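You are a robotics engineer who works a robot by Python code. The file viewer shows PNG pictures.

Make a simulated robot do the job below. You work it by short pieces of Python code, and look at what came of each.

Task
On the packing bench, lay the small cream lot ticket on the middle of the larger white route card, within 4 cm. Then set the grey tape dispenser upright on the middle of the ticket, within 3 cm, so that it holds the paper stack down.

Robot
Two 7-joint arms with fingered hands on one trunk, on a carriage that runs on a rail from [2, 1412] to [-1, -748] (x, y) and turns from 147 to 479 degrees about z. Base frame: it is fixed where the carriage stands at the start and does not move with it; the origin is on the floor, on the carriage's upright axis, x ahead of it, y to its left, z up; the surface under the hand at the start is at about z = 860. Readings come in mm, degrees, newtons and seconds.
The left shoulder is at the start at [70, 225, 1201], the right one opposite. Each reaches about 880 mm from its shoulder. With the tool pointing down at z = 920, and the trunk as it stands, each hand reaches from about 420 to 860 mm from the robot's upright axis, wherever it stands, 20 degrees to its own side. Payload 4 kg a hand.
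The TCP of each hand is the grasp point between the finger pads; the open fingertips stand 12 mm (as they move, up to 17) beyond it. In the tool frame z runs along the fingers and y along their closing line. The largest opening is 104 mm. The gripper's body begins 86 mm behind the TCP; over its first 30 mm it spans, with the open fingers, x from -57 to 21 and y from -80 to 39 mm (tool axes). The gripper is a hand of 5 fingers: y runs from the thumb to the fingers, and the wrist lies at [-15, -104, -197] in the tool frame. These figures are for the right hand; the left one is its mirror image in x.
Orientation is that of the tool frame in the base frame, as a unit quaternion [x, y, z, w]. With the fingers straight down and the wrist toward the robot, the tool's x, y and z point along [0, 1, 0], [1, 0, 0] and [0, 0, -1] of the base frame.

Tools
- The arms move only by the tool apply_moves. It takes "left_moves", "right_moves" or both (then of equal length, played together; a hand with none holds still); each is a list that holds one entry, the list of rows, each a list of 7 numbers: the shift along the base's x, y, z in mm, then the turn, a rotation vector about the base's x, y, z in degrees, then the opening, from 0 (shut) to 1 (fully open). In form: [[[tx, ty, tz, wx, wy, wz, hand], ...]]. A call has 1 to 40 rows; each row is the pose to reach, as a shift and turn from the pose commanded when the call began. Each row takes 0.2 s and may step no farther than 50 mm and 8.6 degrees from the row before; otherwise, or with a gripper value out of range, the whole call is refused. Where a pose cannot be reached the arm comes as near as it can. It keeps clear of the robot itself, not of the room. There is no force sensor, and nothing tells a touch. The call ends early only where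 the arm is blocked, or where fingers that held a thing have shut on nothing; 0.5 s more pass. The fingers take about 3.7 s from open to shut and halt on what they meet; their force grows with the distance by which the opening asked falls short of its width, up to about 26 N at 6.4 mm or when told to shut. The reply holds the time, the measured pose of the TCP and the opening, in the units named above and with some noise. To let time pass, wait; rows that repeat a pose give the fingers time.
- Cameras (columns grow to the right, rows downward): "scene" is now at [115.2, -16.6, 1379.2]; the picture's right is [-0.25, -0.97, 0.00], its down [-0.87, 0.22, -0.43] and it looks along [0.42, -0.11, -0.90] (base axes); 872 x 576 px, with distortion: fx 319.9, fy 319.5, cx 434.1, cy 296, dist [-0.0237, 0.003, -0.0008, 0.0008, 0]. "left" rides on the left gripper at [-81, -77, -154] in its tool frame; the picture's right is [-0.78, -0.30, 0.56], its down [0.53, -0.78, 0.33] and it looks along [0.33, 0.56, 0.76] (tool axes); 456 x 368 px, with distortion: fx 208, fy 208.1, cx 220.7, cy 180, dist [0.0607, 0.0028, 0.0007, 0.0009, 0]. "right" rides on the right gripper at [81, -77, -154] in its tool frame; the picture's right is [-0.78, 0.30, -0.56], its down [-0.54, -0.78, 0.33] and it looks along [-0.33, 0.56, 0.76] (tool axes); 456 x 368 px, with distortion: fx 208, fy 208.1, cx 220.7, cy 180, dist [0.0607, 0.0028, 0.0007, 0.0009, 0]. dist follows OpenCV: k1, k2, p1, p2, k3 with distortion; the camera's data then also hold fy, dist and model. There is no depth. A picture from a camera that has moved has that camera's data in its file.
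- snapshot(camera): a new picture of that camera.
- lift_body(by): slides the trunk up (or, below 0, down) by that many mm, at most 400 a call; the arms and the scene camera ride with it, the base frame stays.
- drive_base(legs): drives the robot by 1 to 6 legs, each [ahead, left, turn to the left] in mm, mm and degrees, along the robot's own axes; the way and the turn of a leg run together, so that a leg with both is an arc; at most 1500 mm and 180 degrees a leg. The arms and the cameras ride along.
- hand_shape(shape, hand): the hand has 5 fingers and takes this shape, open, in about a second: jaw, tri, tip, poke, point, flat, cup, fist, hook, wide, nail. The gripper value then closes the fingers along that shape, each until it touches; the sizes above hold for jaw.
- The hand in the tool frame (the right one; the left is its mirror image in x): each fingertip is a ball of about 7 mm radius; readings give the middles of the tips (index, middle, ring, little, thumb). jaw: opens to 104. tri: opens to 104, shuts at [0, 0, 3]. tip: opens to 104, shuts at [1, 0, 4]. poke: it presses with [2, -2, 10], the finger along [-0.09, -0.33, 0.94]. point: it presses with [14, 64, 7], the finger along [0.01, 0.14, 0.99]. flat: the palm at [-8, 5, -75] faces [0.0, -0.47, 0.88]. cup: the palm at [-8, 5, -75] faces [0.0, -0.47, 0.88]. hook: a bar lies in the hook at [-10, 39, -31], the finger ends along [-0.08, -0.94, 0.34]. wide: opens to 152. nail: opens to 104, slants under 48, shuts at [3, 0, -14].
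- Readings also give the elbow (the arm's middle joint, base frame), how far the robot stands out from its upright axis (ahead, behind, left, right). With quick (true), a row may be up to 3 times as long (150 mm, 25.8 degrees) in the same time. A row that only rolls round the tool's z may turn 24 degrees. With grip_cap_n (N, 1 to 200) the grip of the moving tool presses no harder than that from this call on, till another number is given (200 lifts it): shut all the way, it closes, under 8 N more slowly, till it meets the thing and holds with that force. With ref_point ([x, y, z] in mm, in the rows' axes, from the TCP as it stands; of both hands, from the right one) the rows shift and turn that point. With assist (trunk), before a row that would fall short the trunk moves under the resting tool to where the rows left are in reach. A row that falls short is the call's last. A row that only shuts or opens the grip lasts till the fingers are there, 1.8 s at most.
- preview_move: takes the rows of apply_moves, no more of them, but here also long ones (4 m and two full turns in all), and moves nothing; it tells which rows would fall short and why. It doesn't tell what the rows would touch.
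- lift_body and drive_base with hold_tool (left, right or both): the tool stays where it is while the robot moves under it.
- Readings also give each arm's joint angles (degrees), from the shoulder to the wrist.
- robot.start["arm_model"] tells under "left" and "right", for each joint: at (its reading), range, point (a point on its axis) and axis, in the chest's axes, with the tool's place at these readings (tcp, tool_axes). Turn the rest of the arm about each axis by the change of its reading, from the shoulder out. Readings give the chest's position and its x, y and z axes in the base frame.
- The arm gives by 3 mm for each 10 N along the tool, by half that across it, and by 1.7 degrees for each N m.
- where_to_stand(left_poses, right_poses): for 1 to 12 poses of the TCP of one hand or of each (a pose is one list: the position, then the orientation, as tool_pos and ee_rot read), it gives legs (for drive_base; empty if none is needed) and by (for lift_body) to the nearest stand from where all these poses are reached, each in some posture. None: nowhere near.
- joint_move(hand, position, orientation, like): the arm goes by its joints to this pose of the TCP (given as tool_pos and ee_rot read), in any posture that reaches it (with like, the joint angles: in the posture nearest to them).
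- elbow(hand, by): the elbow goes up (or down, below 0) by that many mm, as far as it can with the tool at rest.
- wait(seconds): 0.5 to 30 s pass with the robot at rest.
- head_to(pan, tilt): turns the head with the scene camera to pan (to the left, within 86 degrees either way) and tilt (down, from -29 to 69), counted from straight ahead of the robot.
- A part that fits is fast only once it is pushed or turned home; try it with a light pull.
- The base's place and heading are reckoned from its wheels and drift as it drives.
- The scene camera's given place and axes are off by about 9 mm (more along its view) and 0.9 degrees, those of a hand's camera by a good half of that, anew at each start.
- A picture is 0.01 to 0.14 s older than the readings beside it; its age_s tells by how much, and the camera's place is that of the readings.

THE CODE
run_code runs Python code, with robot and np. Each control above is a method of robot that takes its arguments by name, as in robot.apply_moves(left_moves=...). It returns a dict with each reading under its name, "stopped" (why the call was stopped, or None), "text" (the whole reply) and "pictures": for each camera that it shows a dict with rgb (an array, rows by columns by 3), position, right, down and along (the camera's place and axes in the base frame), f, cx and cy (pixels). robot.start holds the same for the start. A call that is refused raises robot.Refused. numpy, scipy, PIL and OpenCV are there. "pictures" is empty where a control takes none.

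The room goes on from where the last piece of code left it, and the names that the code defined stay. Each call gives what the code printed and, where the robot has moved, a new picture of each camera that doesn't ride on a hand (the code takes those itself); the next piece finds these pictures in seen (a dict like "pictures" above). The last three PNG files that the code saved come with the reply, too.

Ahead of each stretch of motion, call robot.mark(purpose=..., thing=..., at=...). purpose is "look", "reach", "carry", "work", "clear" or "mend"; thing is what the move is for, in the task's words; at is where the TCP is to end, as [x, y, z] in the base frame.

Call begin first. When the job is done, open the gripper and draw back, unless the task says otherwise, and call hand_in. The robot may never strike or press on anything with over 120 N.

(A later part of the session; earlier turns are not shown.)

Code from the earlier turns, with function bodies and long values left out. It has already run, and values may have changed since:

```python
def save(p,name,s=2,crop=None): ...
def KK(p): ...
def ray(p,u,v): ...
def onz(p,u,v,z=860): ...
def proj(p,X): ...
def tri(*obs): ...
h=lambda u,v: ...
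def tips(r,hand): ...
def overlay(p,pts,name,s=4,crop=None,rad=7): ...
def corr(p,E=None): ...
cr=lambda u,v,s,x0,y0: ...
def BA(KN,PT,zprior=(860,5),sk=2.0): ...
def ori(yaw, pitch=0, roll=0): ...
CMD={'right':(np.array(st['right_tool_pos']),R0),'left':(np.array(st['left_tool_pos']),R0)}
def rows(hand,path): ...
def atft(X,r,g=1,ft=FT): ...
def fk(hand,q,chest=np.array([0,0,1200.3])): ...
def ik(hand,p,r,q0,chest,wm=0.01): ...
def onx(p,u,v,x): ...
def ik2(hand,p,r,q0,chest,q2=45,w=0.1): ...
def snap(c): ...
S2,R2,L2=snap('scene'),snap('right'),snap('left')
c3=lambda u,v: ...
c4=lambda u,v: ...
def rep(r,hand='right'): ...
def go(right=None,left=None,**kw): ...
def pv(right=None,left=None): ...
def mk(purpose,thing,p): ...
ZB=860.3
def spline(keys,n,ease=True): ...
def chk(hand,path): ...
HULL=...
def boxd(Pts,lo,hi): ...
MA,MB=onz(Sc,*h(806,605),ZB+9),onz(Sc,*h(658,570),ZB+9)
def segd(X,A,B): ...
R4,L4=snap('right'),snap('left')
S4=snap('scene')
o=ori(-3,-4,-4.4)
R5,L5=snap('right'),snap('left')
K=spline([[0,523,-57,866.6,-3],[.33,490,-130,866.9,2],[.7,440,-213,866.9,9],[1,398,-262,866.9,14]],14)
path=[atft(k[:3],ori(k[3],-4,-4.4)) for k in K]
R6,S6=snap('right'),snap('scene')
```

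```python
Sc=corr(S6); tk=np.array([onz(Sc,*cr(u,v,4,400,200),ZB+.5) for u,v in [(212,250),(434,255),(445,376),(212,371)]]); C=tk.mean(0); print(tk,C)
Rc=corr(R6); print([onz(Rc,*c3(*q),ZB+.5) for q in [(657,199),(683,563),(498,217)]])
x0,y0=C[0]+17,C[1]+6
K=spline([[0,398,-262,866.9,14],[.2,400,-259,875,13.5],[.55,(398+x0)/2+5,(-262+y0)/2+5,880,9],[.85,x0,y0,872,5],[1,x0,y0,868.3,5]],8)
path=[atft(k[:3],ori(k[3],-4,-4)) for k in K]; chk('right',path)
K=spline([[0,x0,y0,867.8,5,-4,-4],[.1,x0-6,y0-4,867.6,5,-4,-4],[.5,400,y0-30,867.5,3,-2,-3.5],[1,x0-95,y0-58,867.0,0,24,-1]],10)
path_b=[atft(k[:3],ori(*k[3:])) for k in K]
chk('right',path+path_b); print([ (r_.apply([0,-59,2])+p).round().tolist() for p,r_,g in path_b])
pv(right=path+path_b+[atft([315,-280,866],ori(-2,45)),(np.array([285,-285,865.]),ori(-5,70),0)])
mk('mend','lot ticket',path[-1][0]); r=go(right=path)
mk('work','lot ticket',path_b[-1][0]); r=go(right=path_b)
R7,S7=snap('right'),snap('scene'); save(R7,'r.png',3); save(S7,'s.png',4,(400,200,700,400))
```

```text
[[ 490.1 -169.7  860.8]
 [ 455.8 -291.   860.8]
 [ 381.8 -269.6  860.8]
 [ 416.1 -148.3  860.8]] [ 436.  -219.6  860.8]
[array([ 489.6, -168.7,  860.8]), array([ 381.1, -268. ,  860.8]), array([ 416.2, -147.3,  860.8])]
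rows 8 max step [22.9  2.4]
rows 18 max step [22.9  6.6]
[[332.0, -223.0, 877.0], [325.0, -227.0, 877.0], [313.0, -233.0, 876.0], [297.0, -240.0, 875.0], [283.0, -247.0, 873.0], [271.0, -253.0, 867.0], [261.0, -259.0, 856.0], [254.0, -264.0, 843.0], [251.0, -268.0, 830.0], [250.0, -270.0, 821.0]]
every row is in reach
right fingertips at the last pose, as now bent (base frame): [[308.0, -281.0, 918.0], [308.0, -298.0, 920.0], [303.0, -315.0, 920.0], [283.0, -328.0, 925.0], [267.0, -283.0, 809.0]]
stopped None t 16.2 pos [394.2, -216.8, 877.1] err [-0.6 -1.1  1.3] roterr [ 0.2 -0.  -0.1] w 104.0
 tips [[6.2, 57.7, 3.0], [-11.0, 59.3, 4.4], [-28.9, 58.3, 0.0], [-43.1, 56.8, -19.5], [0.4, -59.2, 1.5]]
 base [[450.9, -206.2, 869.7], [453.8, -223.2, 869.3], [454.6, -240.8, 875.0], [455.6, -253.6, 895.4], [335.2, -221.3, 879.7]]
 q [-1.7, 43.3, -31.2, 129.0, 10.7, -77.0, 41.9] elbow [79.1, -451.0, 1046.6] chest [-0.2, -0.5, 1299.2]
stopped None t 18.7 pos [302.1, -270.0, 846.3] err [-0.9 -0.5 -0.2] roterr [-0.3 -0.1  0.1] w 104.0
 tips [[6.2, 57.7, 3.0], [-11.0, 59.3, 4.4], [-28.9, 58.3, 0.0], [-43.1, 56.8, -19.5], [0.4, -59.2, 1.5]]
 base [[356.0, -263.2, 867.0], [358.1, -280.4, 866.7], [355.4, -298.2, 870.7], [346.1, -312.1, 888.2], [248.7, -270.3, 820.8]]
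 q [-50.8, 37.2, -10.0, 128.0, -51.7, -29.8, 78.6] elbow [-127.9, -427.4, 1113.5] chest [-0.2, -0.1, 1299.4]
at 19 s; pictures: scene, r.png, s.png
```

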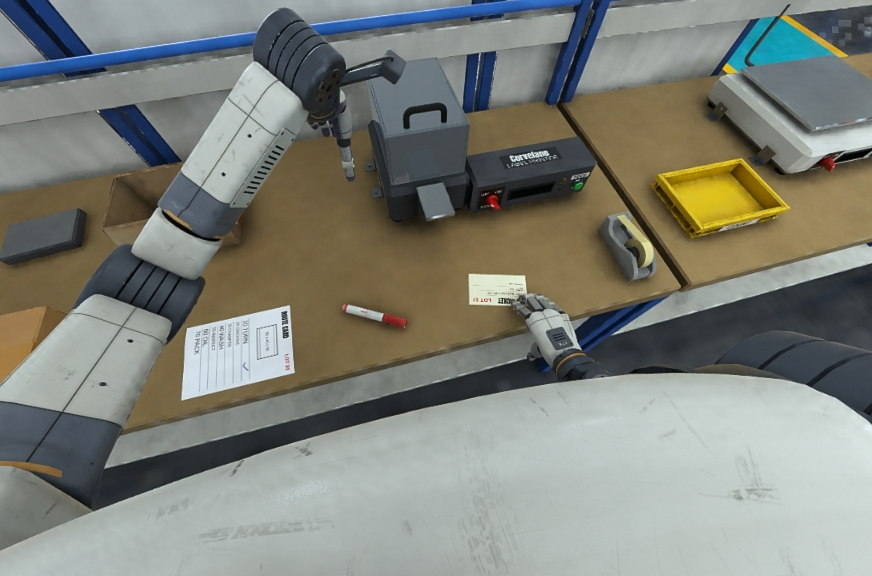

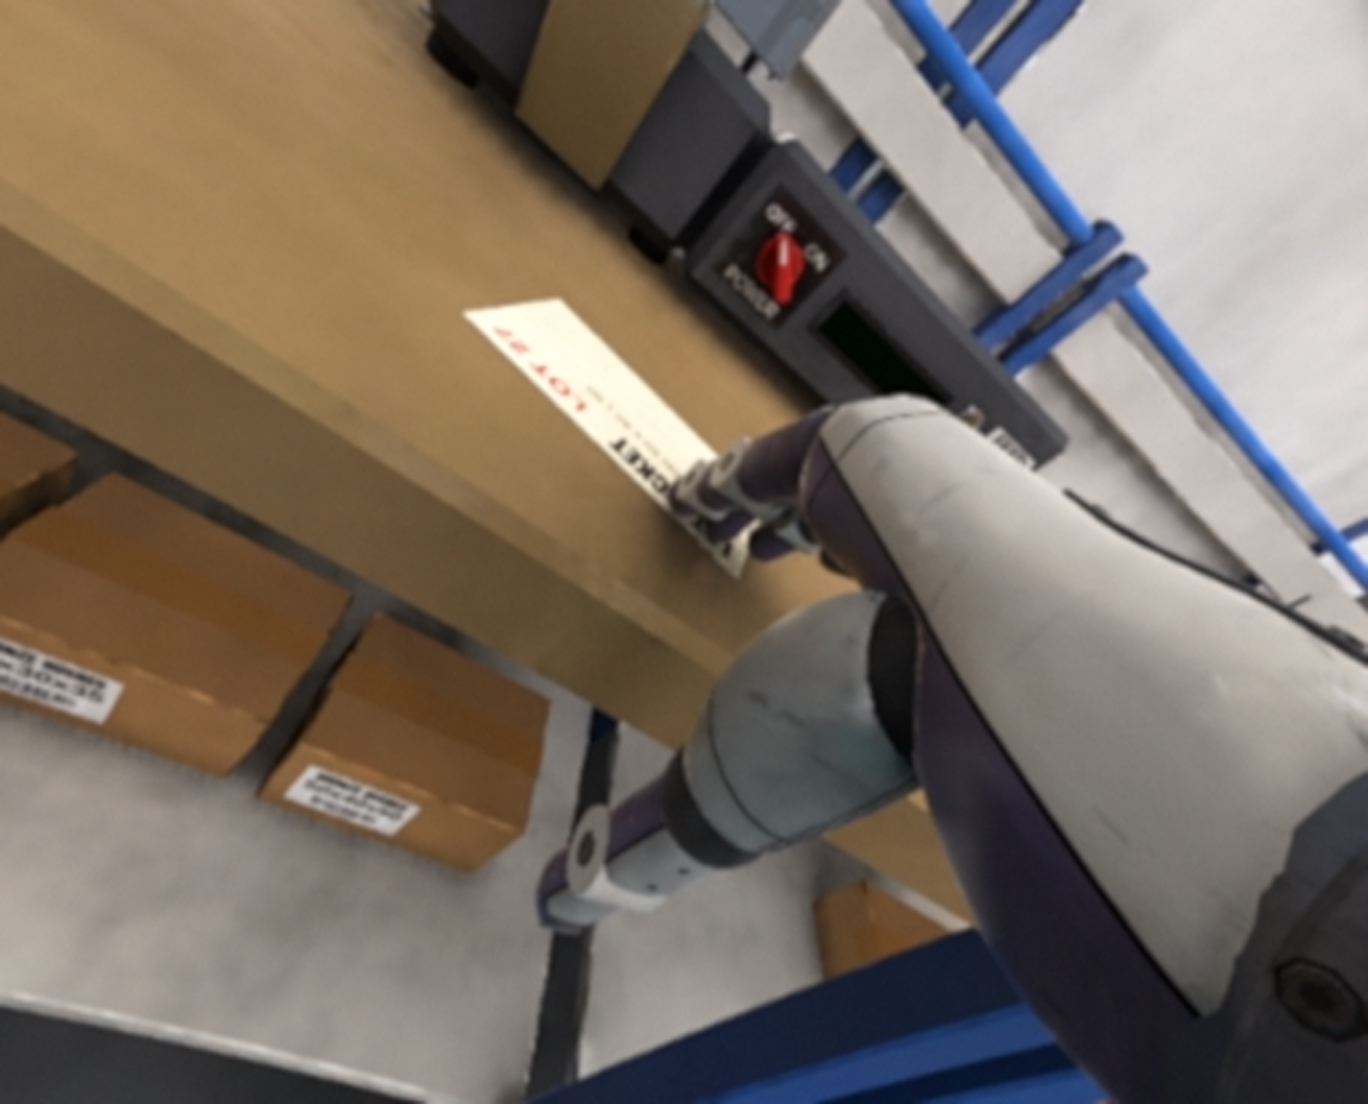

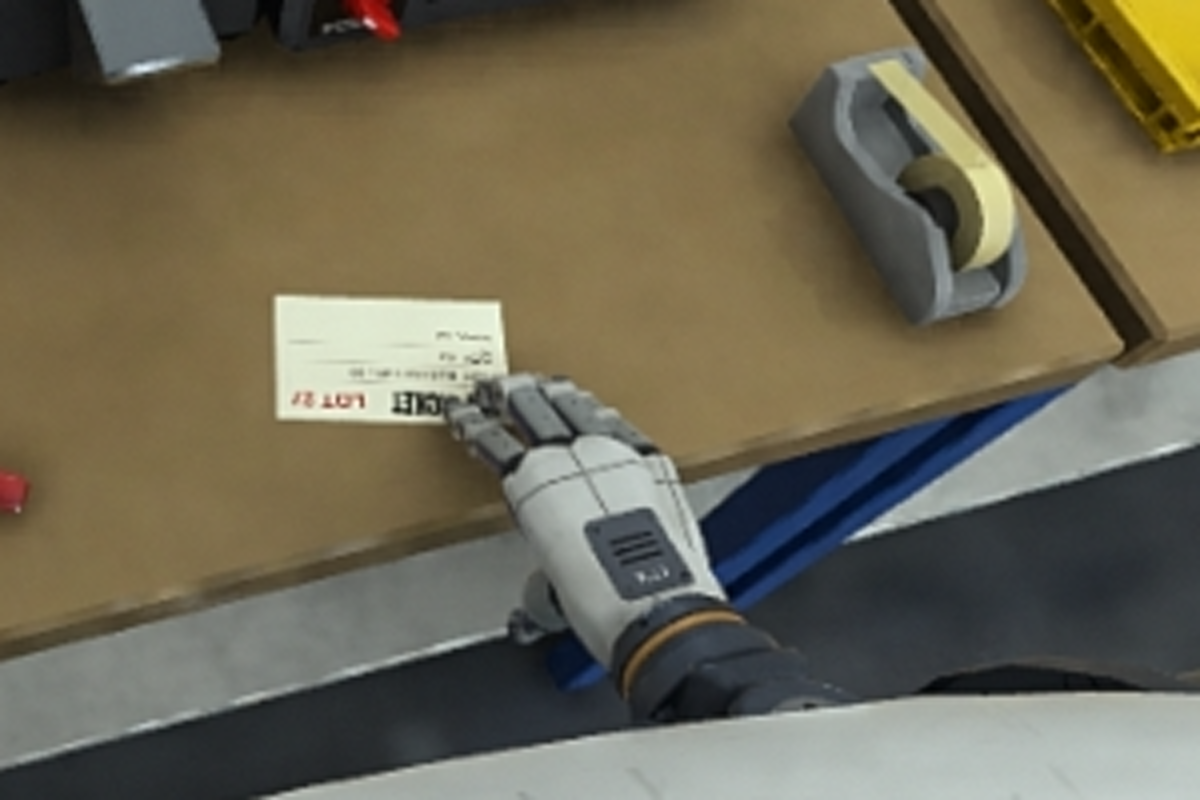

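```python
Sc=corr(S7); tk=np.array([onz(Sc,*cr(u,v,4,400,200),ZB+.5) for u,v in [(275,294),(500,301),(277,419)]]); C=(tk[1]+tk[2])/2; print(tk,C)
x0,y0=396,C[1]+2
K=spline([[0,358,-271.6,867],[.2,360,-270,873],[.55,380,-256,876],[.85,x0,y0,869],[1,x0,y0,864.3]],7)
o=ori(0,24,-1)
path=[atft(k[:3],o) for k in K]; chk('right',path)
mk('mend','lot ticket',path[-1][0]); r=go(right=path)
R8=snap('right'); save(R8,'r.png',3)
```

```text
[[ 453.9 -195.5  860.8]
 [ 418.6 -316.   860.8]
 [ 380.3 -173.5  860.8]] [ 399.4 -244.8  860.8]
rows 7 max step [15.  0.]
stopped None t 20.6 pos [341.2, -239.2, 845.0] err [0.1 1.4 1.2] roterr [-0.3 -0.3 -0. ] w 104.1
 tips [[6.2, 58.6, 3.5], [-10.6, 59.3, 3.8], [-28.9, 58.3, 0.0], [-43.1, 56.8, -19.5], [0.4, -59.2, 1.5]]
 base [[396.0, -232.6, 865.8], [396.8, -249.3, 866.2], [394.3, -267.6, 869.7], [384.9, -281.4, 887.1], [287.9, -239.4, 819.3]]
 q [-39.1, 37.1, -18.5, 126.5, -44.9, -36.7, 71.5] elbow [-91.7, -425.8, 1077.2] chest [-0.8, 0.4, 1302.1]
at 21 s; pictures: scene, r.png
```

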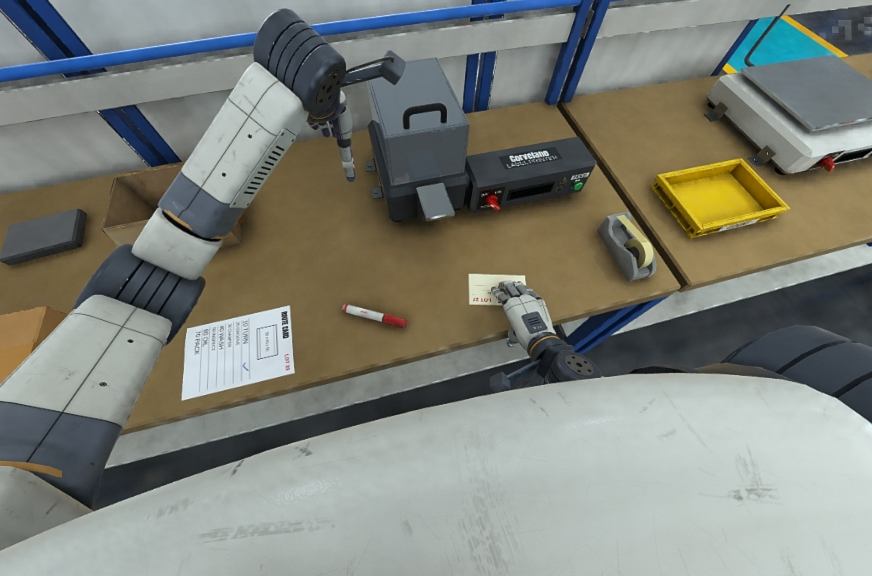

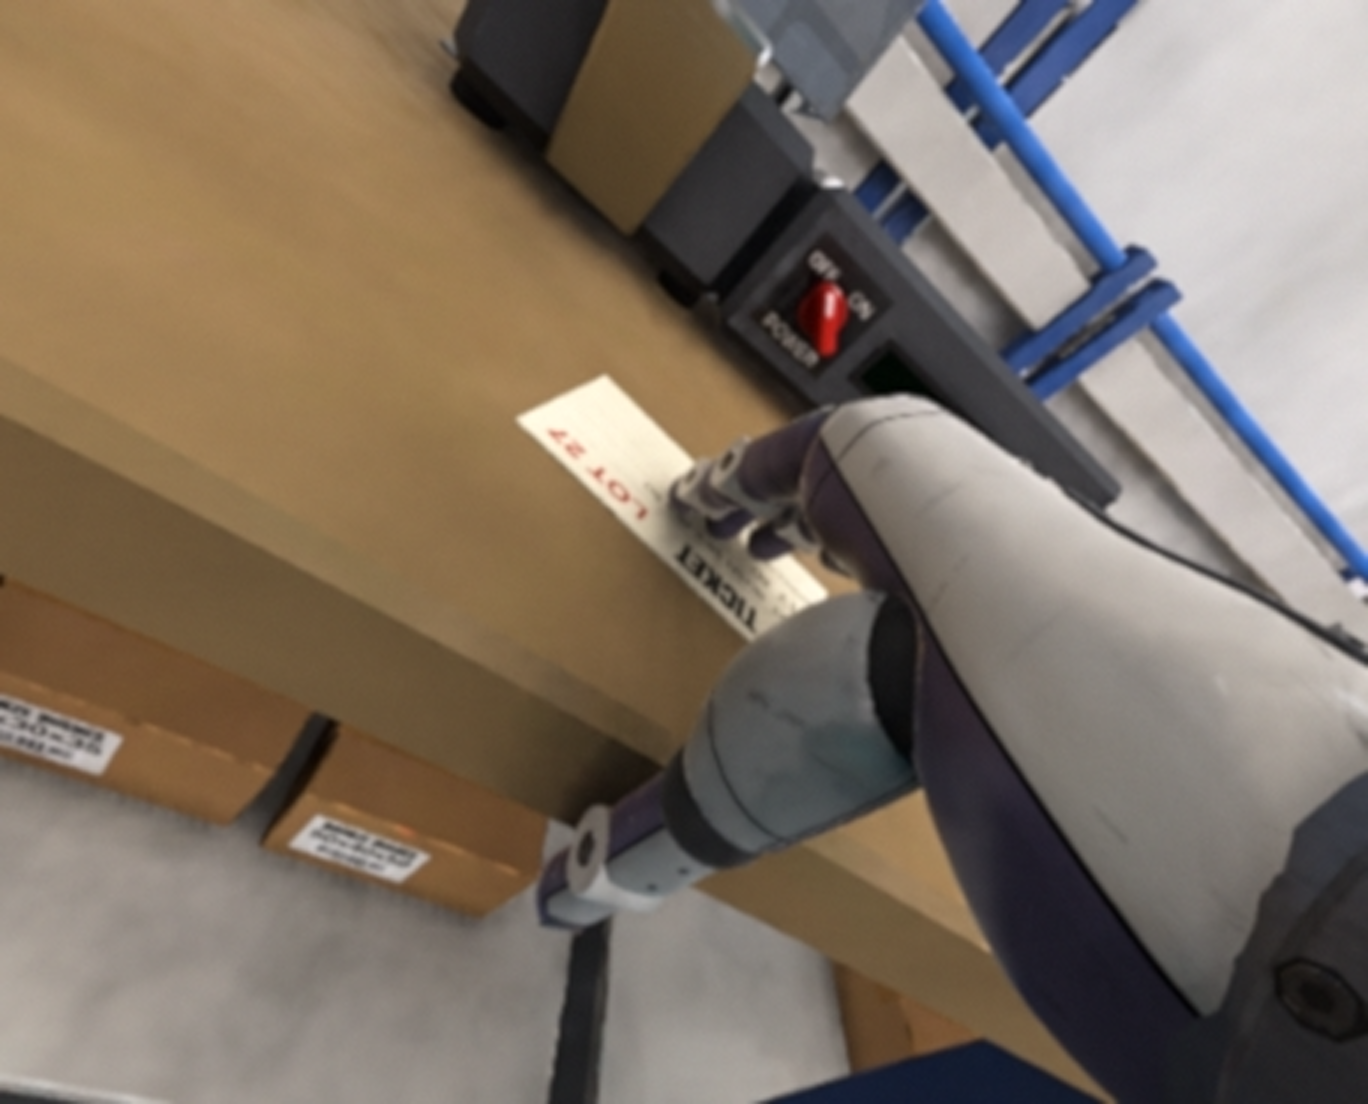

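```python
K=spline([[0,x0,y0,864.0],[1,315,y0-35,863.8]],9)
path=[atft(k[:3],o) for k in K]; chk('right',path)
pv(right=path+[(np.array([285,-295,865.]),ori(-5,65),0)])
mk('work','lot ticket',path[-1][0]); r=go(right=path)
R9,S9=snap('right'),snap('scene'); save(R9,'r.png',3); save(S9,'s.png',6,(440,260,640,390))
```

```text
rows 9 max step [12.2  0. ]
every row is in reach
right fingertips at the last pose, as now bent (base frame): [[313.0, -291.0, 917.0], [313.0, -308.0, 918.0], [307.0, -325.0, 918.0], [288.0, -338.0, 925.0], [262.0, -293.0, 811.0]]
stopped None t 22.9 pos [259.7, -276.3, 846.0] err [-0.4 -0.7  2.7] roterr [-0.2 -0.3  0.1] w 103.0
 tips [[6.2, 57.9, 2.6], [-11.6, 58.5, 5.2], [-28.9, 58.3, 0.0], [-43.1, 56.8, -19.5], [0.4, -59.2, 1.5]]
 base [[313.5, -269.6, 867.4], [315.2, -287.4, 865.6], [312.9, -304.6, 870.6], [303.5, -318.5, 888.1], [206.4, -276.5, 820.2]]
 q [-60.1, 31.6, -4.9, 128.0, -65.4, -22.9, 87.9] elbow [-174.2, -401.1, 1141.0] chest [0.0, 0.2, 1301.9]
at 23 s; pictures: scene, r.png, s.png
```

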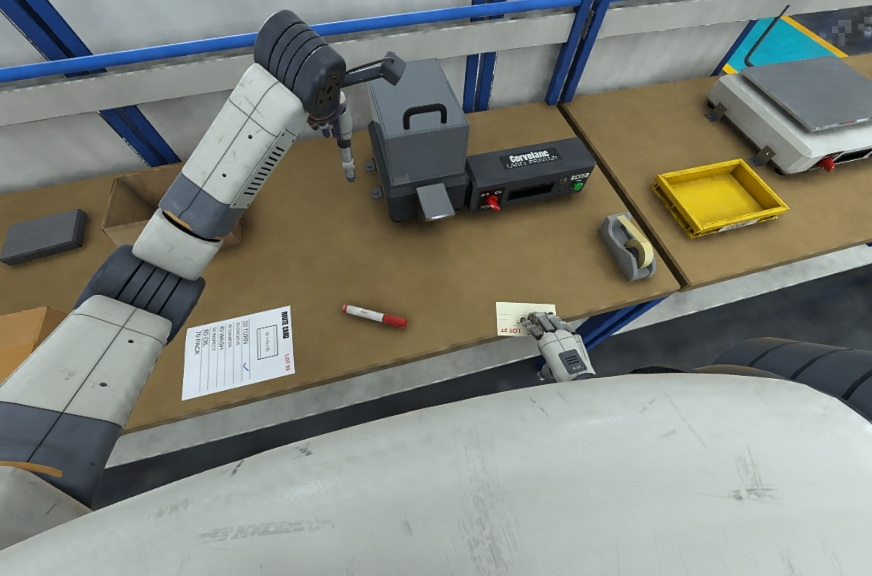

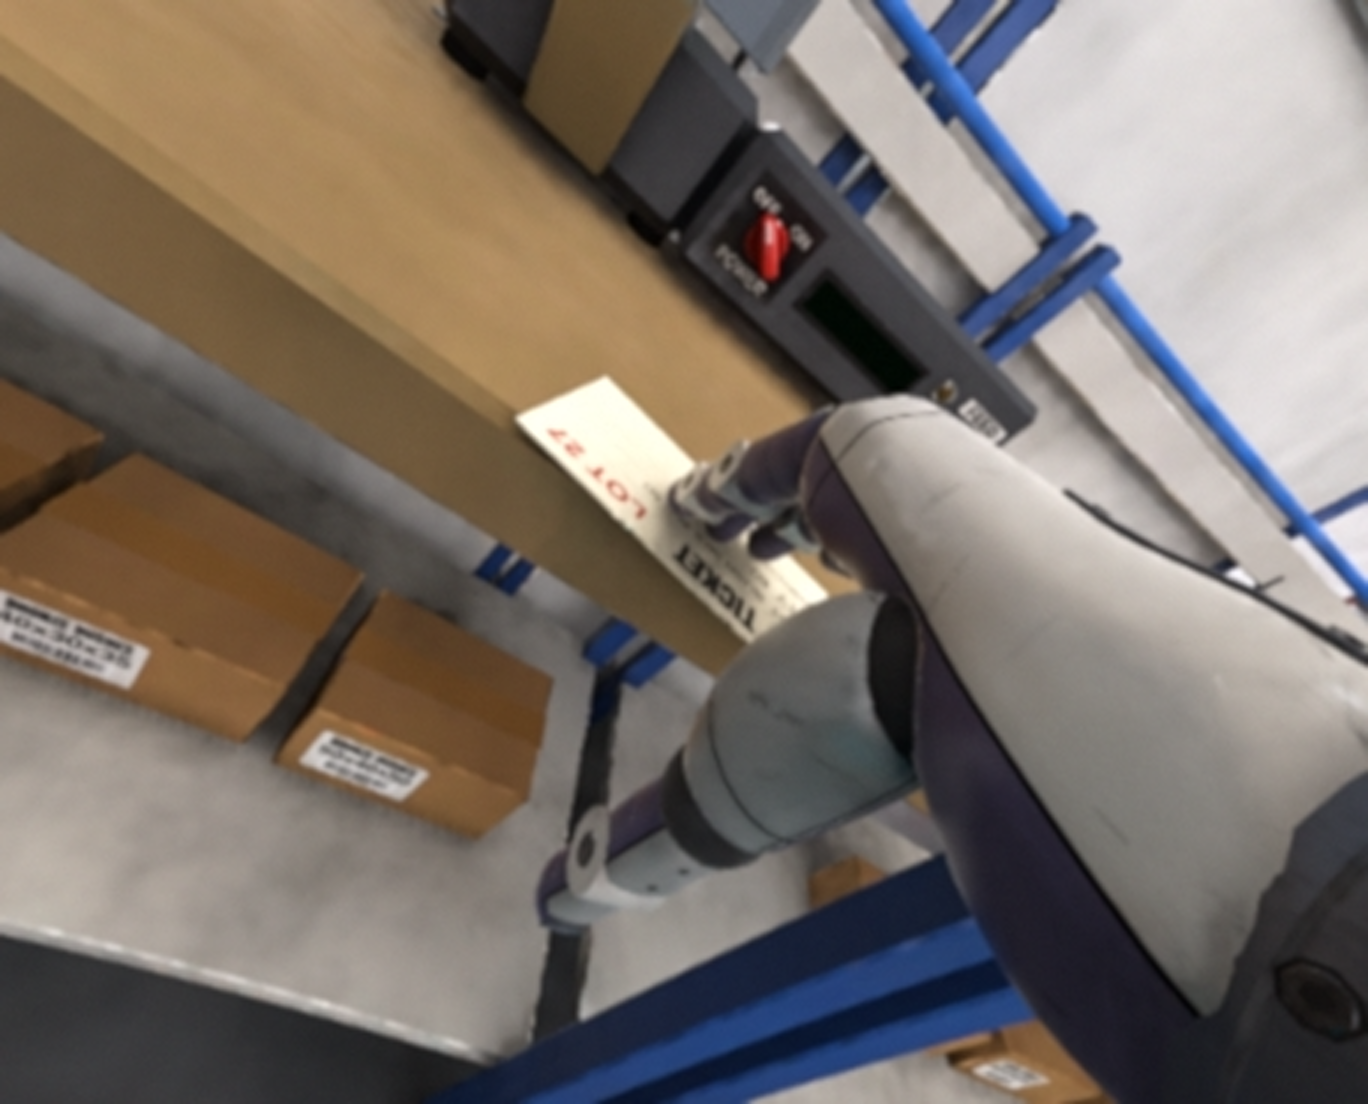

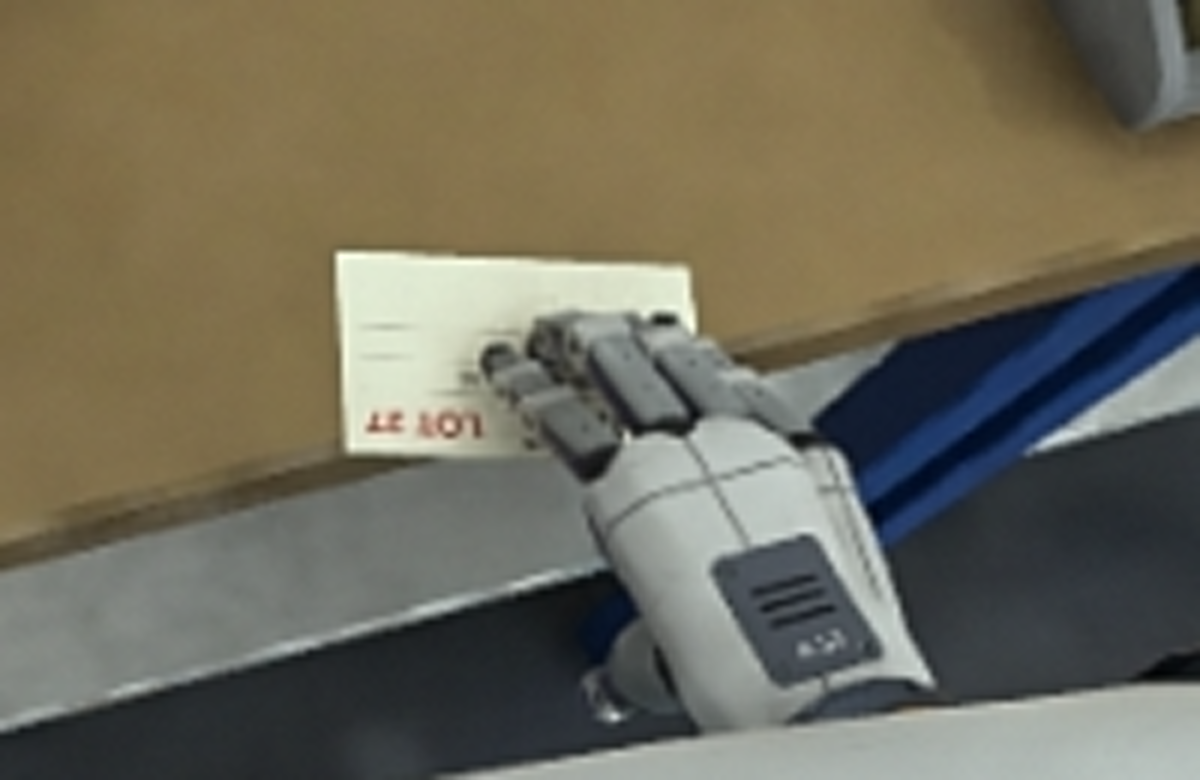

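```python
Sc=corr(S9); tk=np.array([onz(Sc,*cr(u,v,6,440,260),ZB+.5) for u,v in [(334,251),(689,266),(346,452)]]); C=(tk[1]+tk[2])/2; print(tk,C)
U=(tk[1]-tk[0]);U/=np.linalg.norm(U);V=np.array([U[1],-U[0],0]); print(U.round(2).tolist(),V.round(2).tolist())
Rc=corr(R9); print([onz(Rc,*c3(*q),ZB) for q in [(515,417),(0,75),(300,290),(500,425)]])
PP=C+U*19+V*23.5; PP[2]=862; print(PP)
op=ori(-10,78); T=PP-op.apply([0,0,3.5]); p0=CMD['right'][0]
K=spline([[0,*p0,0,24,-1,1],[.15,p0[0],p0[1],852,-1,28,-1,.93],[.55,272,-285,860,-6,56,0,.62],[1,*T,-10,78,0,.3]],13)
path=[(k[:3],ori(*k[3:6]),k[6]) for k in K]; chk('right',path)
for p,r_,g in path: print(p,p+r_.apply([0,7+52*g,4]),p+r_.apply([0,-8-52*g,6]))
pv(right=path)
```

```text
[[ 373.5 -230.8  860.8]
 [ 336.2 -352.   860.8]
 [ 301.  -209.4  860.8]] [ 318.6 -280.7  860.8]
[-0.29, -0.96, 0.0] [-0.96, 0.29, 0.0]
[array([ 298.2, -207. ,  860.3]), array([288.6, -94.3, 860.3]), array([ 287.1, -151.4,  860.3]), array([ 289.4, -204.6,  860.3])]
[ 290.5 -292.   862. ]
rows 13 max step [5.  7.8]
[ 260.1 -275.6  846.5] [ 314.4 -275.5  867.3] [ 209.1 -275.9  816.2]
[ 260.1 -275.6  850.2] [ 312.4 -275.9  872. ] [ 211.4 -275.6  819.1]
[ 260.2 -275.8  853. ] [ 309.5 -276.5  876.2] [ 215.  -275.3  820.6]
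[ 261.8 -277.1  855.3] [ 306.3 -278.5  881. ] [ 222.1 -276.   820.8]
[ 264.7 -279.7  857.3] [ 302.9 -281.7  885.7] [ 232.5 -278.   820.7]
[ 268.4 -282.6  858.9] [ 299.7 -285.1  889. ] [ 244.1 -280.6  821.4]
[ 271.9 -285.   860. ] [ 297.2 -287.6  890.3] [ 254.4 -283.1  823.2]
[ 275.  -286.6  860.8] [ 295.5 -289.1  890.2] [ 262.7 -285.1  825.8]
[ 277.9 -288.   861.6] [ 294.6 -290.3  889.5] [ 270.  -286.9  828.7]
[ 280.8 -289.3  862.2] [ 294.3 -291.3  888.2] [ 276.2 -288.6  831.7]
[ 283.3 -290.2  862.5] [ 294.5 -292.   886.8] [ 281.3 -289.9  834.5]
[ 285.5 -290.9  862.7] [ 295.  -292.5  885.3] [ 285.3 -290.9  836.7]
[ 287.2 -291.4  862.7] [ 295.6 -292.9  884. ] [ 288.1 -291.5  838.4]
every row is in reach
right fingertips at the last pose, as now bent (base frame): [[303.0, -288.0, 919.0], [301.0, -305.0, 920.0], [294.0, -321.0, 920.0], [273.0, -332.0, 922.0], [277.0, -289.0, 805.0]]
at 23 s; pictures: scene
```

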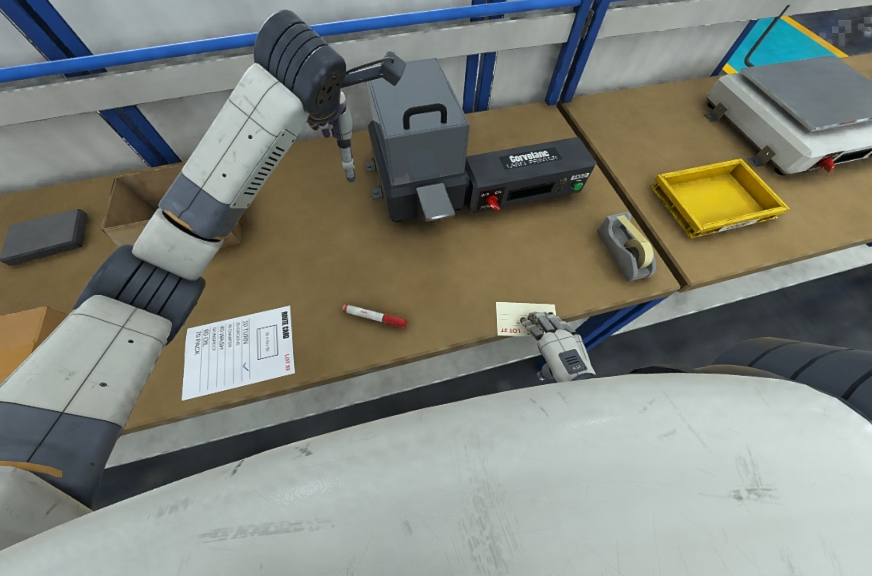

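```python
def line2d(p,uv):
    o_,d=ray(corr(p),*uv); n=np.array([-d[2],d[0]]); n/=np.linalg.norm(n); return n,n@o_[[0,2]]
def isect(obs):
    A,b=zip(*[line2d(p,uv) for p,uv in obs]); A=np.array(A);b=np.array(b); x=np.linalg.lstsq(A,b,rcond=None)[0]; return x,A@x-b
print('chamfer low',isect([(R2,c3(50,280)),(R6,c3(300,560)),(R8,c3(300,560)),(R9,c3(300,290)),(R7,c3(300,412))]))
print('chamfer top',isect([(R6,c3(300,523)),(R8,c3(300,520)),(R9,c3(300,262)),(R7,c3(300,378))]))
print('bottom',isect([(R6,c3(300,608)),(R8,c3(300,708)),(R9,c3(300,418)),(R7,c3(300,550))]))
save(R8,'r.png',3,(0,80,330,300)); save(R6,'l.png',3,(0,60,330,368))
```

```text
chamfer low (array([301.2, 853.1]), array([ 0.1,  0.1, -0.3,  0.8, -0.6]))
chamfer top (array([306.5, 856.7]), array([ 0.1, -0. ,  0.6, -0.7]))
bottom (array([300. , 817.9]), array([-0.3,  0.8, -0.1, -0.4]))
at 23 s; pictures: r.png, l.png
```

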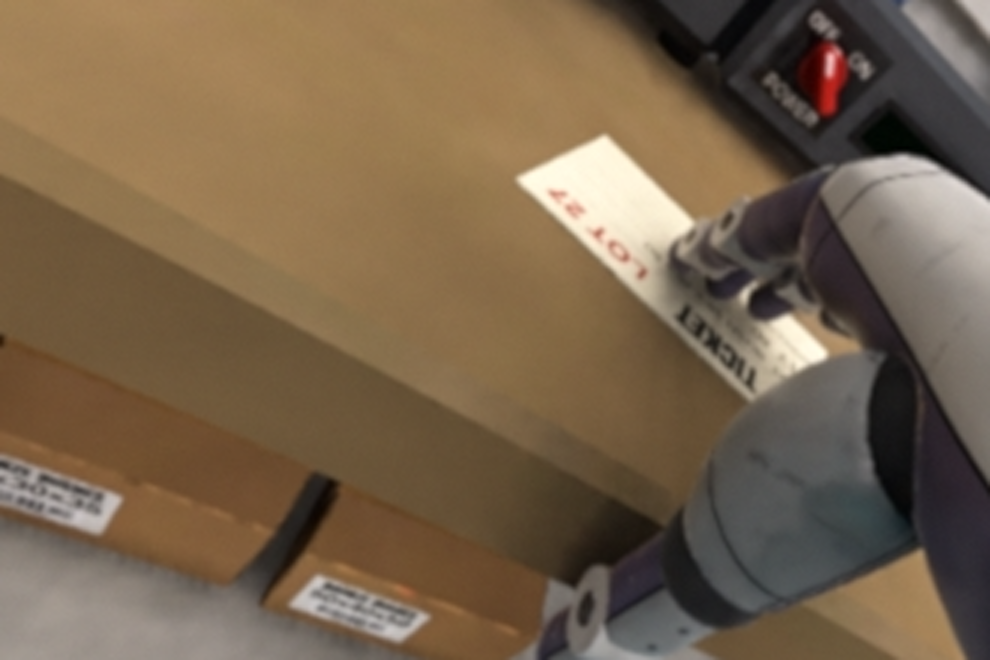

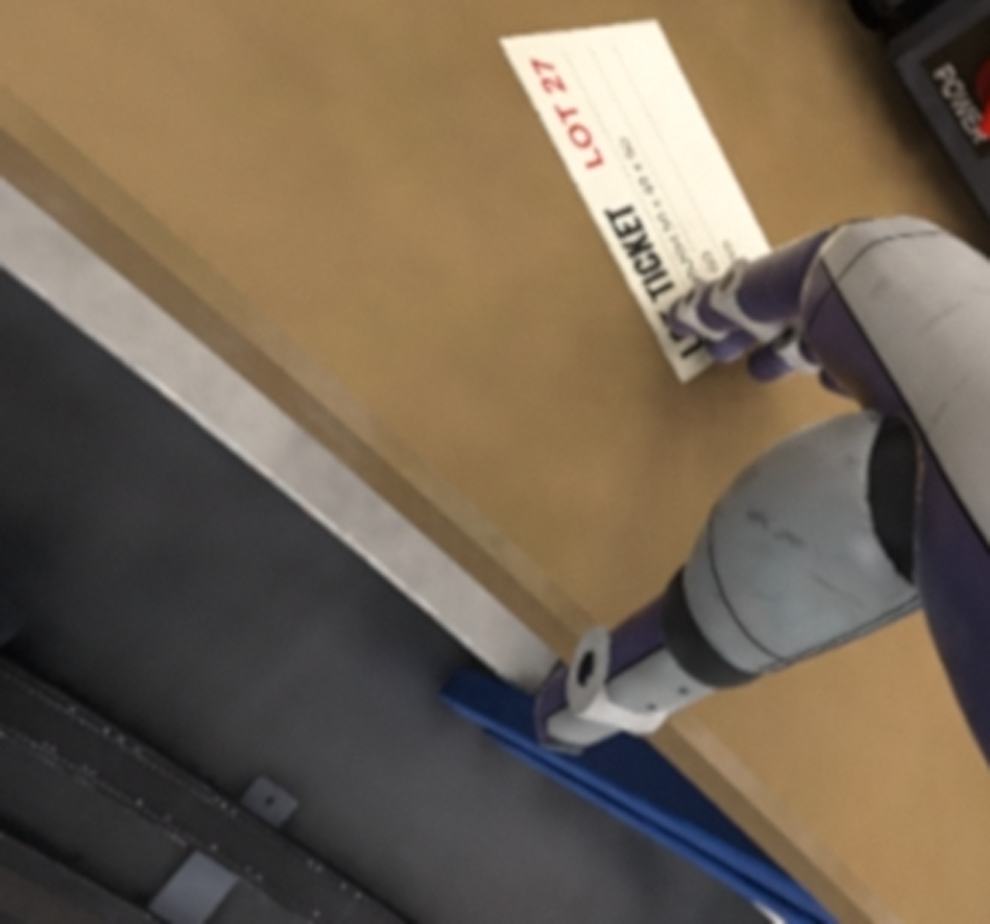

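```python
PP=C+U*26+V*25.5; PP[2]=861; print(PP)
T=PP-op.apply([0,0,3.5]); p0=CMD['right'][0]
K=spline([[0,*p0,0,24,-1,1],[.15,p0[0],p0[1],853,-1,26,-1,.97],[.55,270,-288,860,-6,54,0,.62],[1,T[0]-2,T[1],T[2],-10,78,0,.27]],13)
path=[(k[:3],ori(*k[3:6]),k[6]) for k in K]; chk('right',path)
mk('reach','lot ticket',path[-1][0]); r=go(right=path)
R10,S10=snap('right'),snap('scene'); save(R10,'r.png',3); save(S10,'s.png',6,(440,260,640,390))
```

```text
[ 286.6 -298.1  861. ]
rows 13 max step [5.1 8.3]
stopped None t 26.0 pos [281.0, -296.7, 860.9] err [-0.2  0.8 -0.8] roterr [-0.1  0.2 -0.1] w 27.8
 tips [[5.6, 19.5, 4.1], [-10.9, 20.2, 2.3], [-27.8, 22.5, -0.1], [-41.5, 23.8, -12.1], [-0.2, -22.5, 3.2]]
 base [[290.0, -292.6, 879.1], [285.5, -308.5, 880.2], [280.7, -324.8, 883.0], [267.0, -336.3, 886.8], [279.4, -296.7, 838.2]]
 q [-38.9, 27.1, -23.4, 88.1, -137.2, -81.0, 153.9] elbow [-108.5, -373.5, 1051.3] chest [-1.1, 0.2, 1300.8]
at 26 s; pictures: scene, r.png, s.png
```

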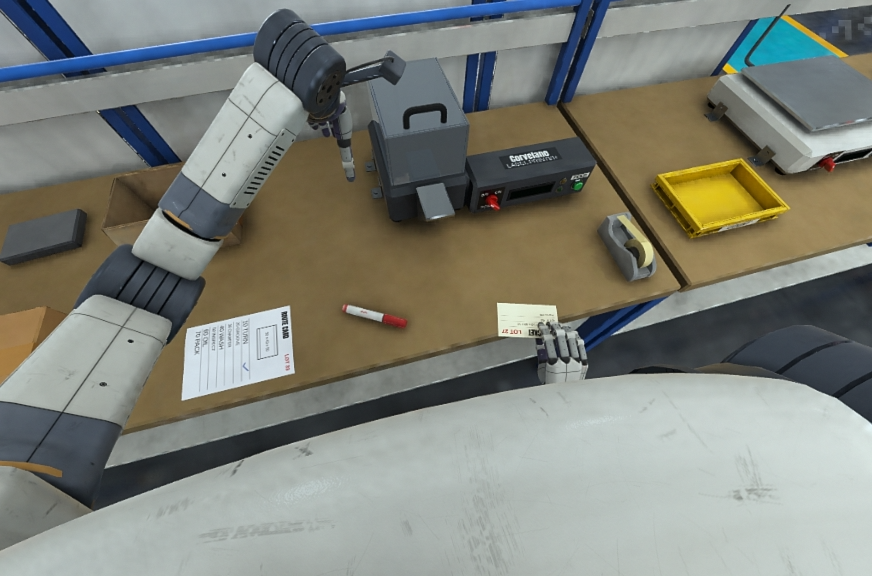

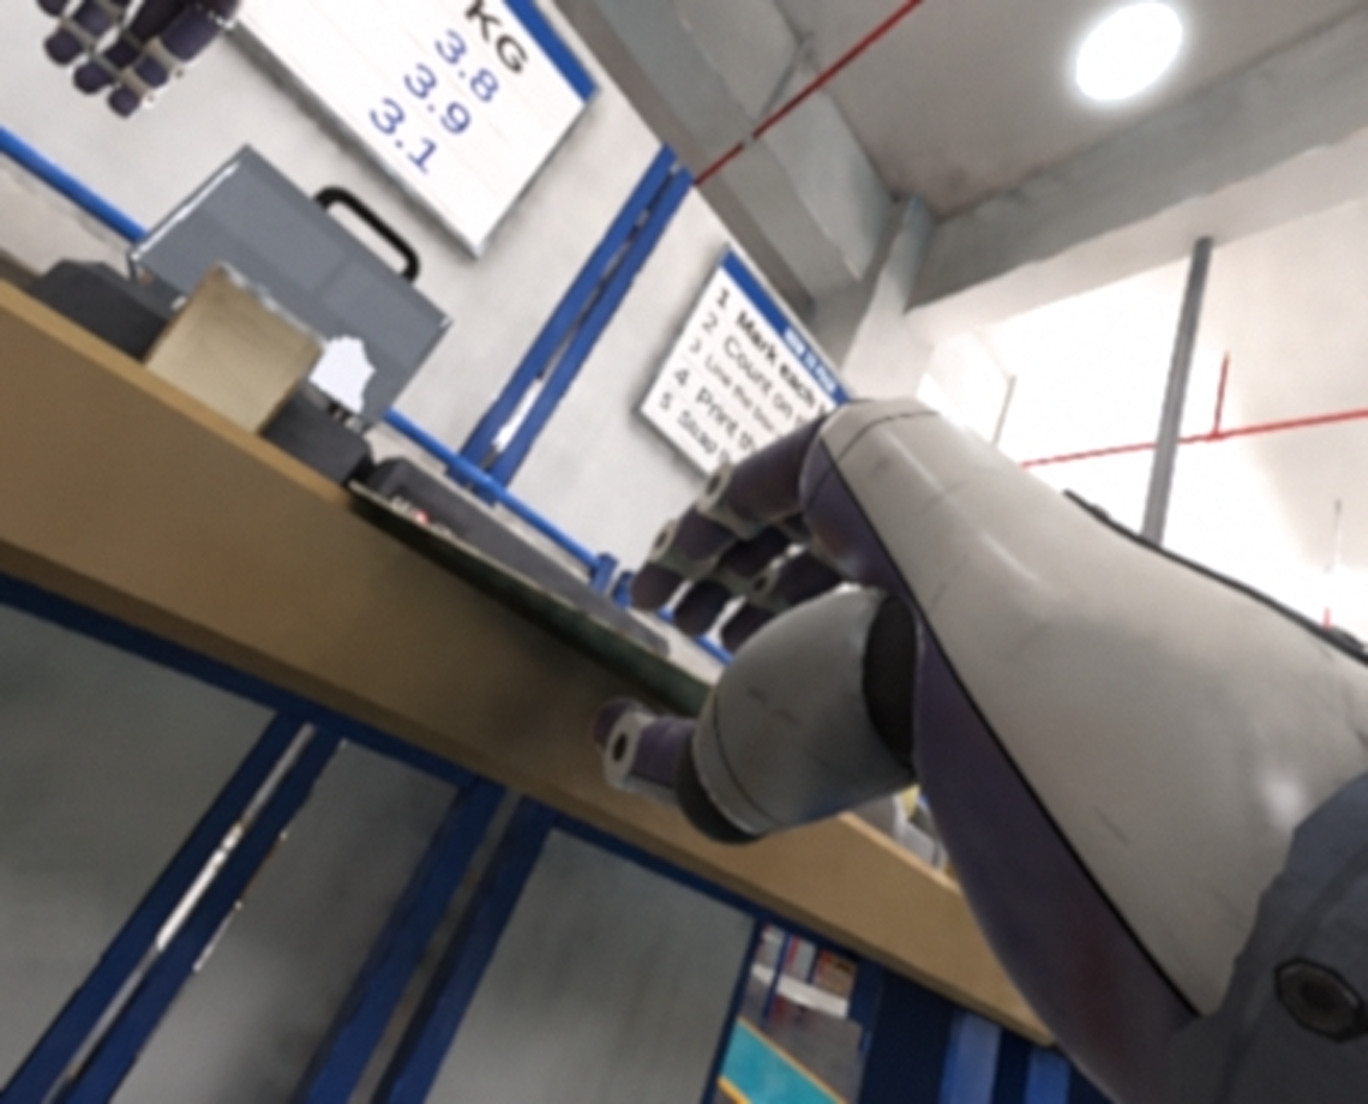

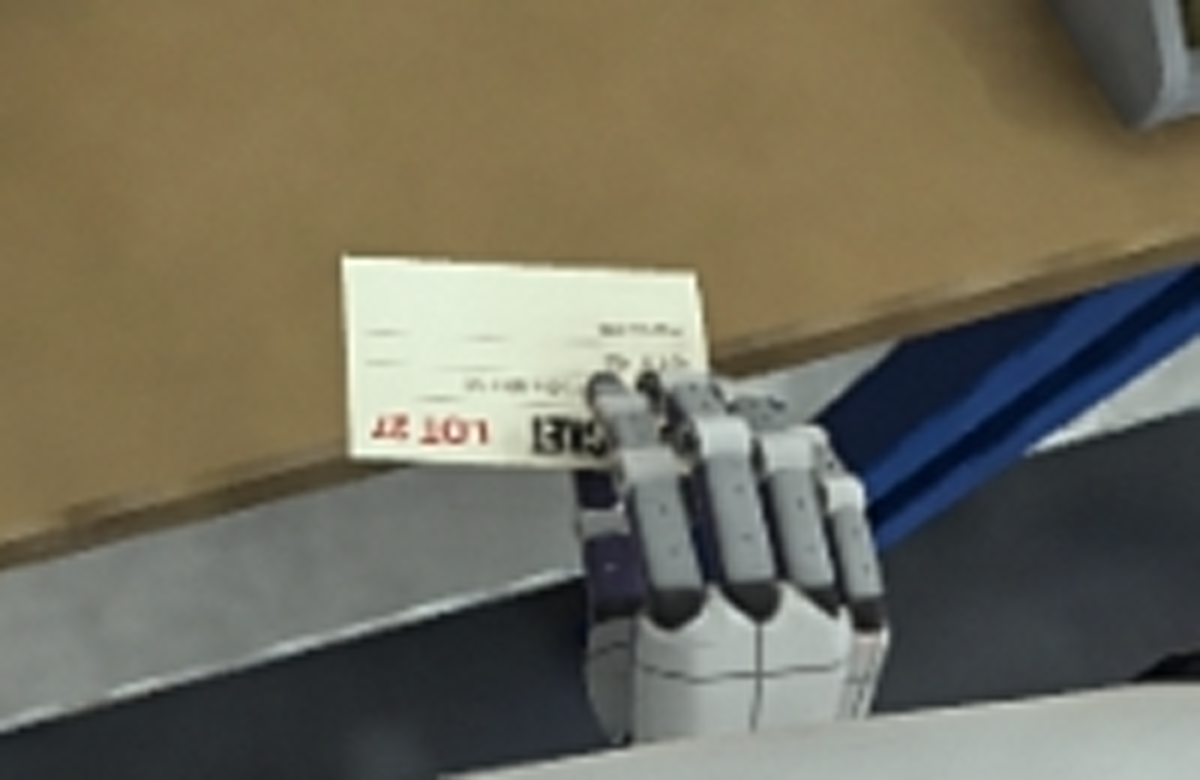

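```python
Sc=corr(S10); tk=np.array([onz(Sc,*cr(u,v,6,440,260),ZB) for u,v in [(341,255),(696,272),(352,457)]]); C=(tk[1]+tk[2])/2; print(tk,C)
T=np.array([284.0,-297.5,862.8])
mk('reach','lot ticket',T)
r=go(right=[(T,op,.2),(T,op,0)],grip_cap_n=7)
print(r['text'])
R11,S11=snap('right'),snap('scene'); save(R11,'r.png',3); save(S11,'s.png',6,(440,260,640,390))
```

```text
[[ 371.2 -232.7  860.3]
 [ 333.2 -353.4  860.3]
 [ 298.6 -210.7  860.3]] [ 315.9 -282.1  860.3]
stopped None t 27.8 pos [282.7, -297.8, 863.3] err [-1.3 -0.3  0.5] roterr [-0.1  0.2 -0. ] w 0.0
 tips [[5.7, 4.1, 4.0], [-11.4, 5.0, 1.5], [-26.6, 2.2, 1.4], [-42.5, 3.0, -11.7], [-0.1, -8.3, 2.3]]
 base [[288.4, -293.0, 866.4], [283.2, -309.5, 867.9], [279.9, -324.3, 865.2], [264.7, -337.8, 868.8], [283.2, -298.0, 854.7]]
 q [-38.2, 28.6, -25.1, 88.6, -135.3, -81.6, 152.5] elbow [-101.7, -379.4, 1052.8] chest [-1.1, 0.1, 1300.6]
t: 27.8
left_tool_pos: [625.0, 3.1, 1084.7]
left_ee_rot: [0.707, 0.707, 0.0, 0.0]
left_gripper_width: 103.2
left_shape: jaw
left_fingertips: [[-5.8, 57.6, 3.5], [11.2, 58.9, 3.7], [27.9, 59.6, -0.2], [43.5, 57.2, -18.4], [-0.1, -58.9, 2.3]]
left_joint angles: [59.8, 8.9, -51.7, 89.7, 23.3, -97.1, 51.3]
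left_elbow: [368.5, 264.0, 1139.8]
right_tool_pos: [282.7, -297.8, 863.3]
right_ee_rot: [0.596, 0.501, 0.403, 0.482]
right_gripper_width: 0.0
right_shape: jaw
right_fingertips: [[5.7, 4.1, 4.0], [-11.4, 5.0, 1.5], [-26.6, 2.2, 1.4], [-42.5, 3.0, -11.7], [-0.1, -8.3, 2.3]]
right_joint angles: [-38.2, 28.6, -25.1, 88.6, -135.3, -81.6, 152.5]
right_elbow: [-101.7, -379.4, 1052.8]
right joints allow a turn about the tool's z of: [40.0, -170.0]
trunk travel left (down, up): [-796.0, 144.0]
robot x, y, heading: [1.7, -2.6, 0.2]
stands out: [701.0, 228.0, 1632.0, 968.0]
chest position: [-1.1, 0.1, 1300.6]
chest axes: [[1.0, 0.0, 0.0001], [0.0, 1.0, 0.0], [-0.0001, 0.0, 1.0]]
head pan, tilt: [-14.3, 64.2]
at 28 s; pictures: scene, r.png, s.png
```

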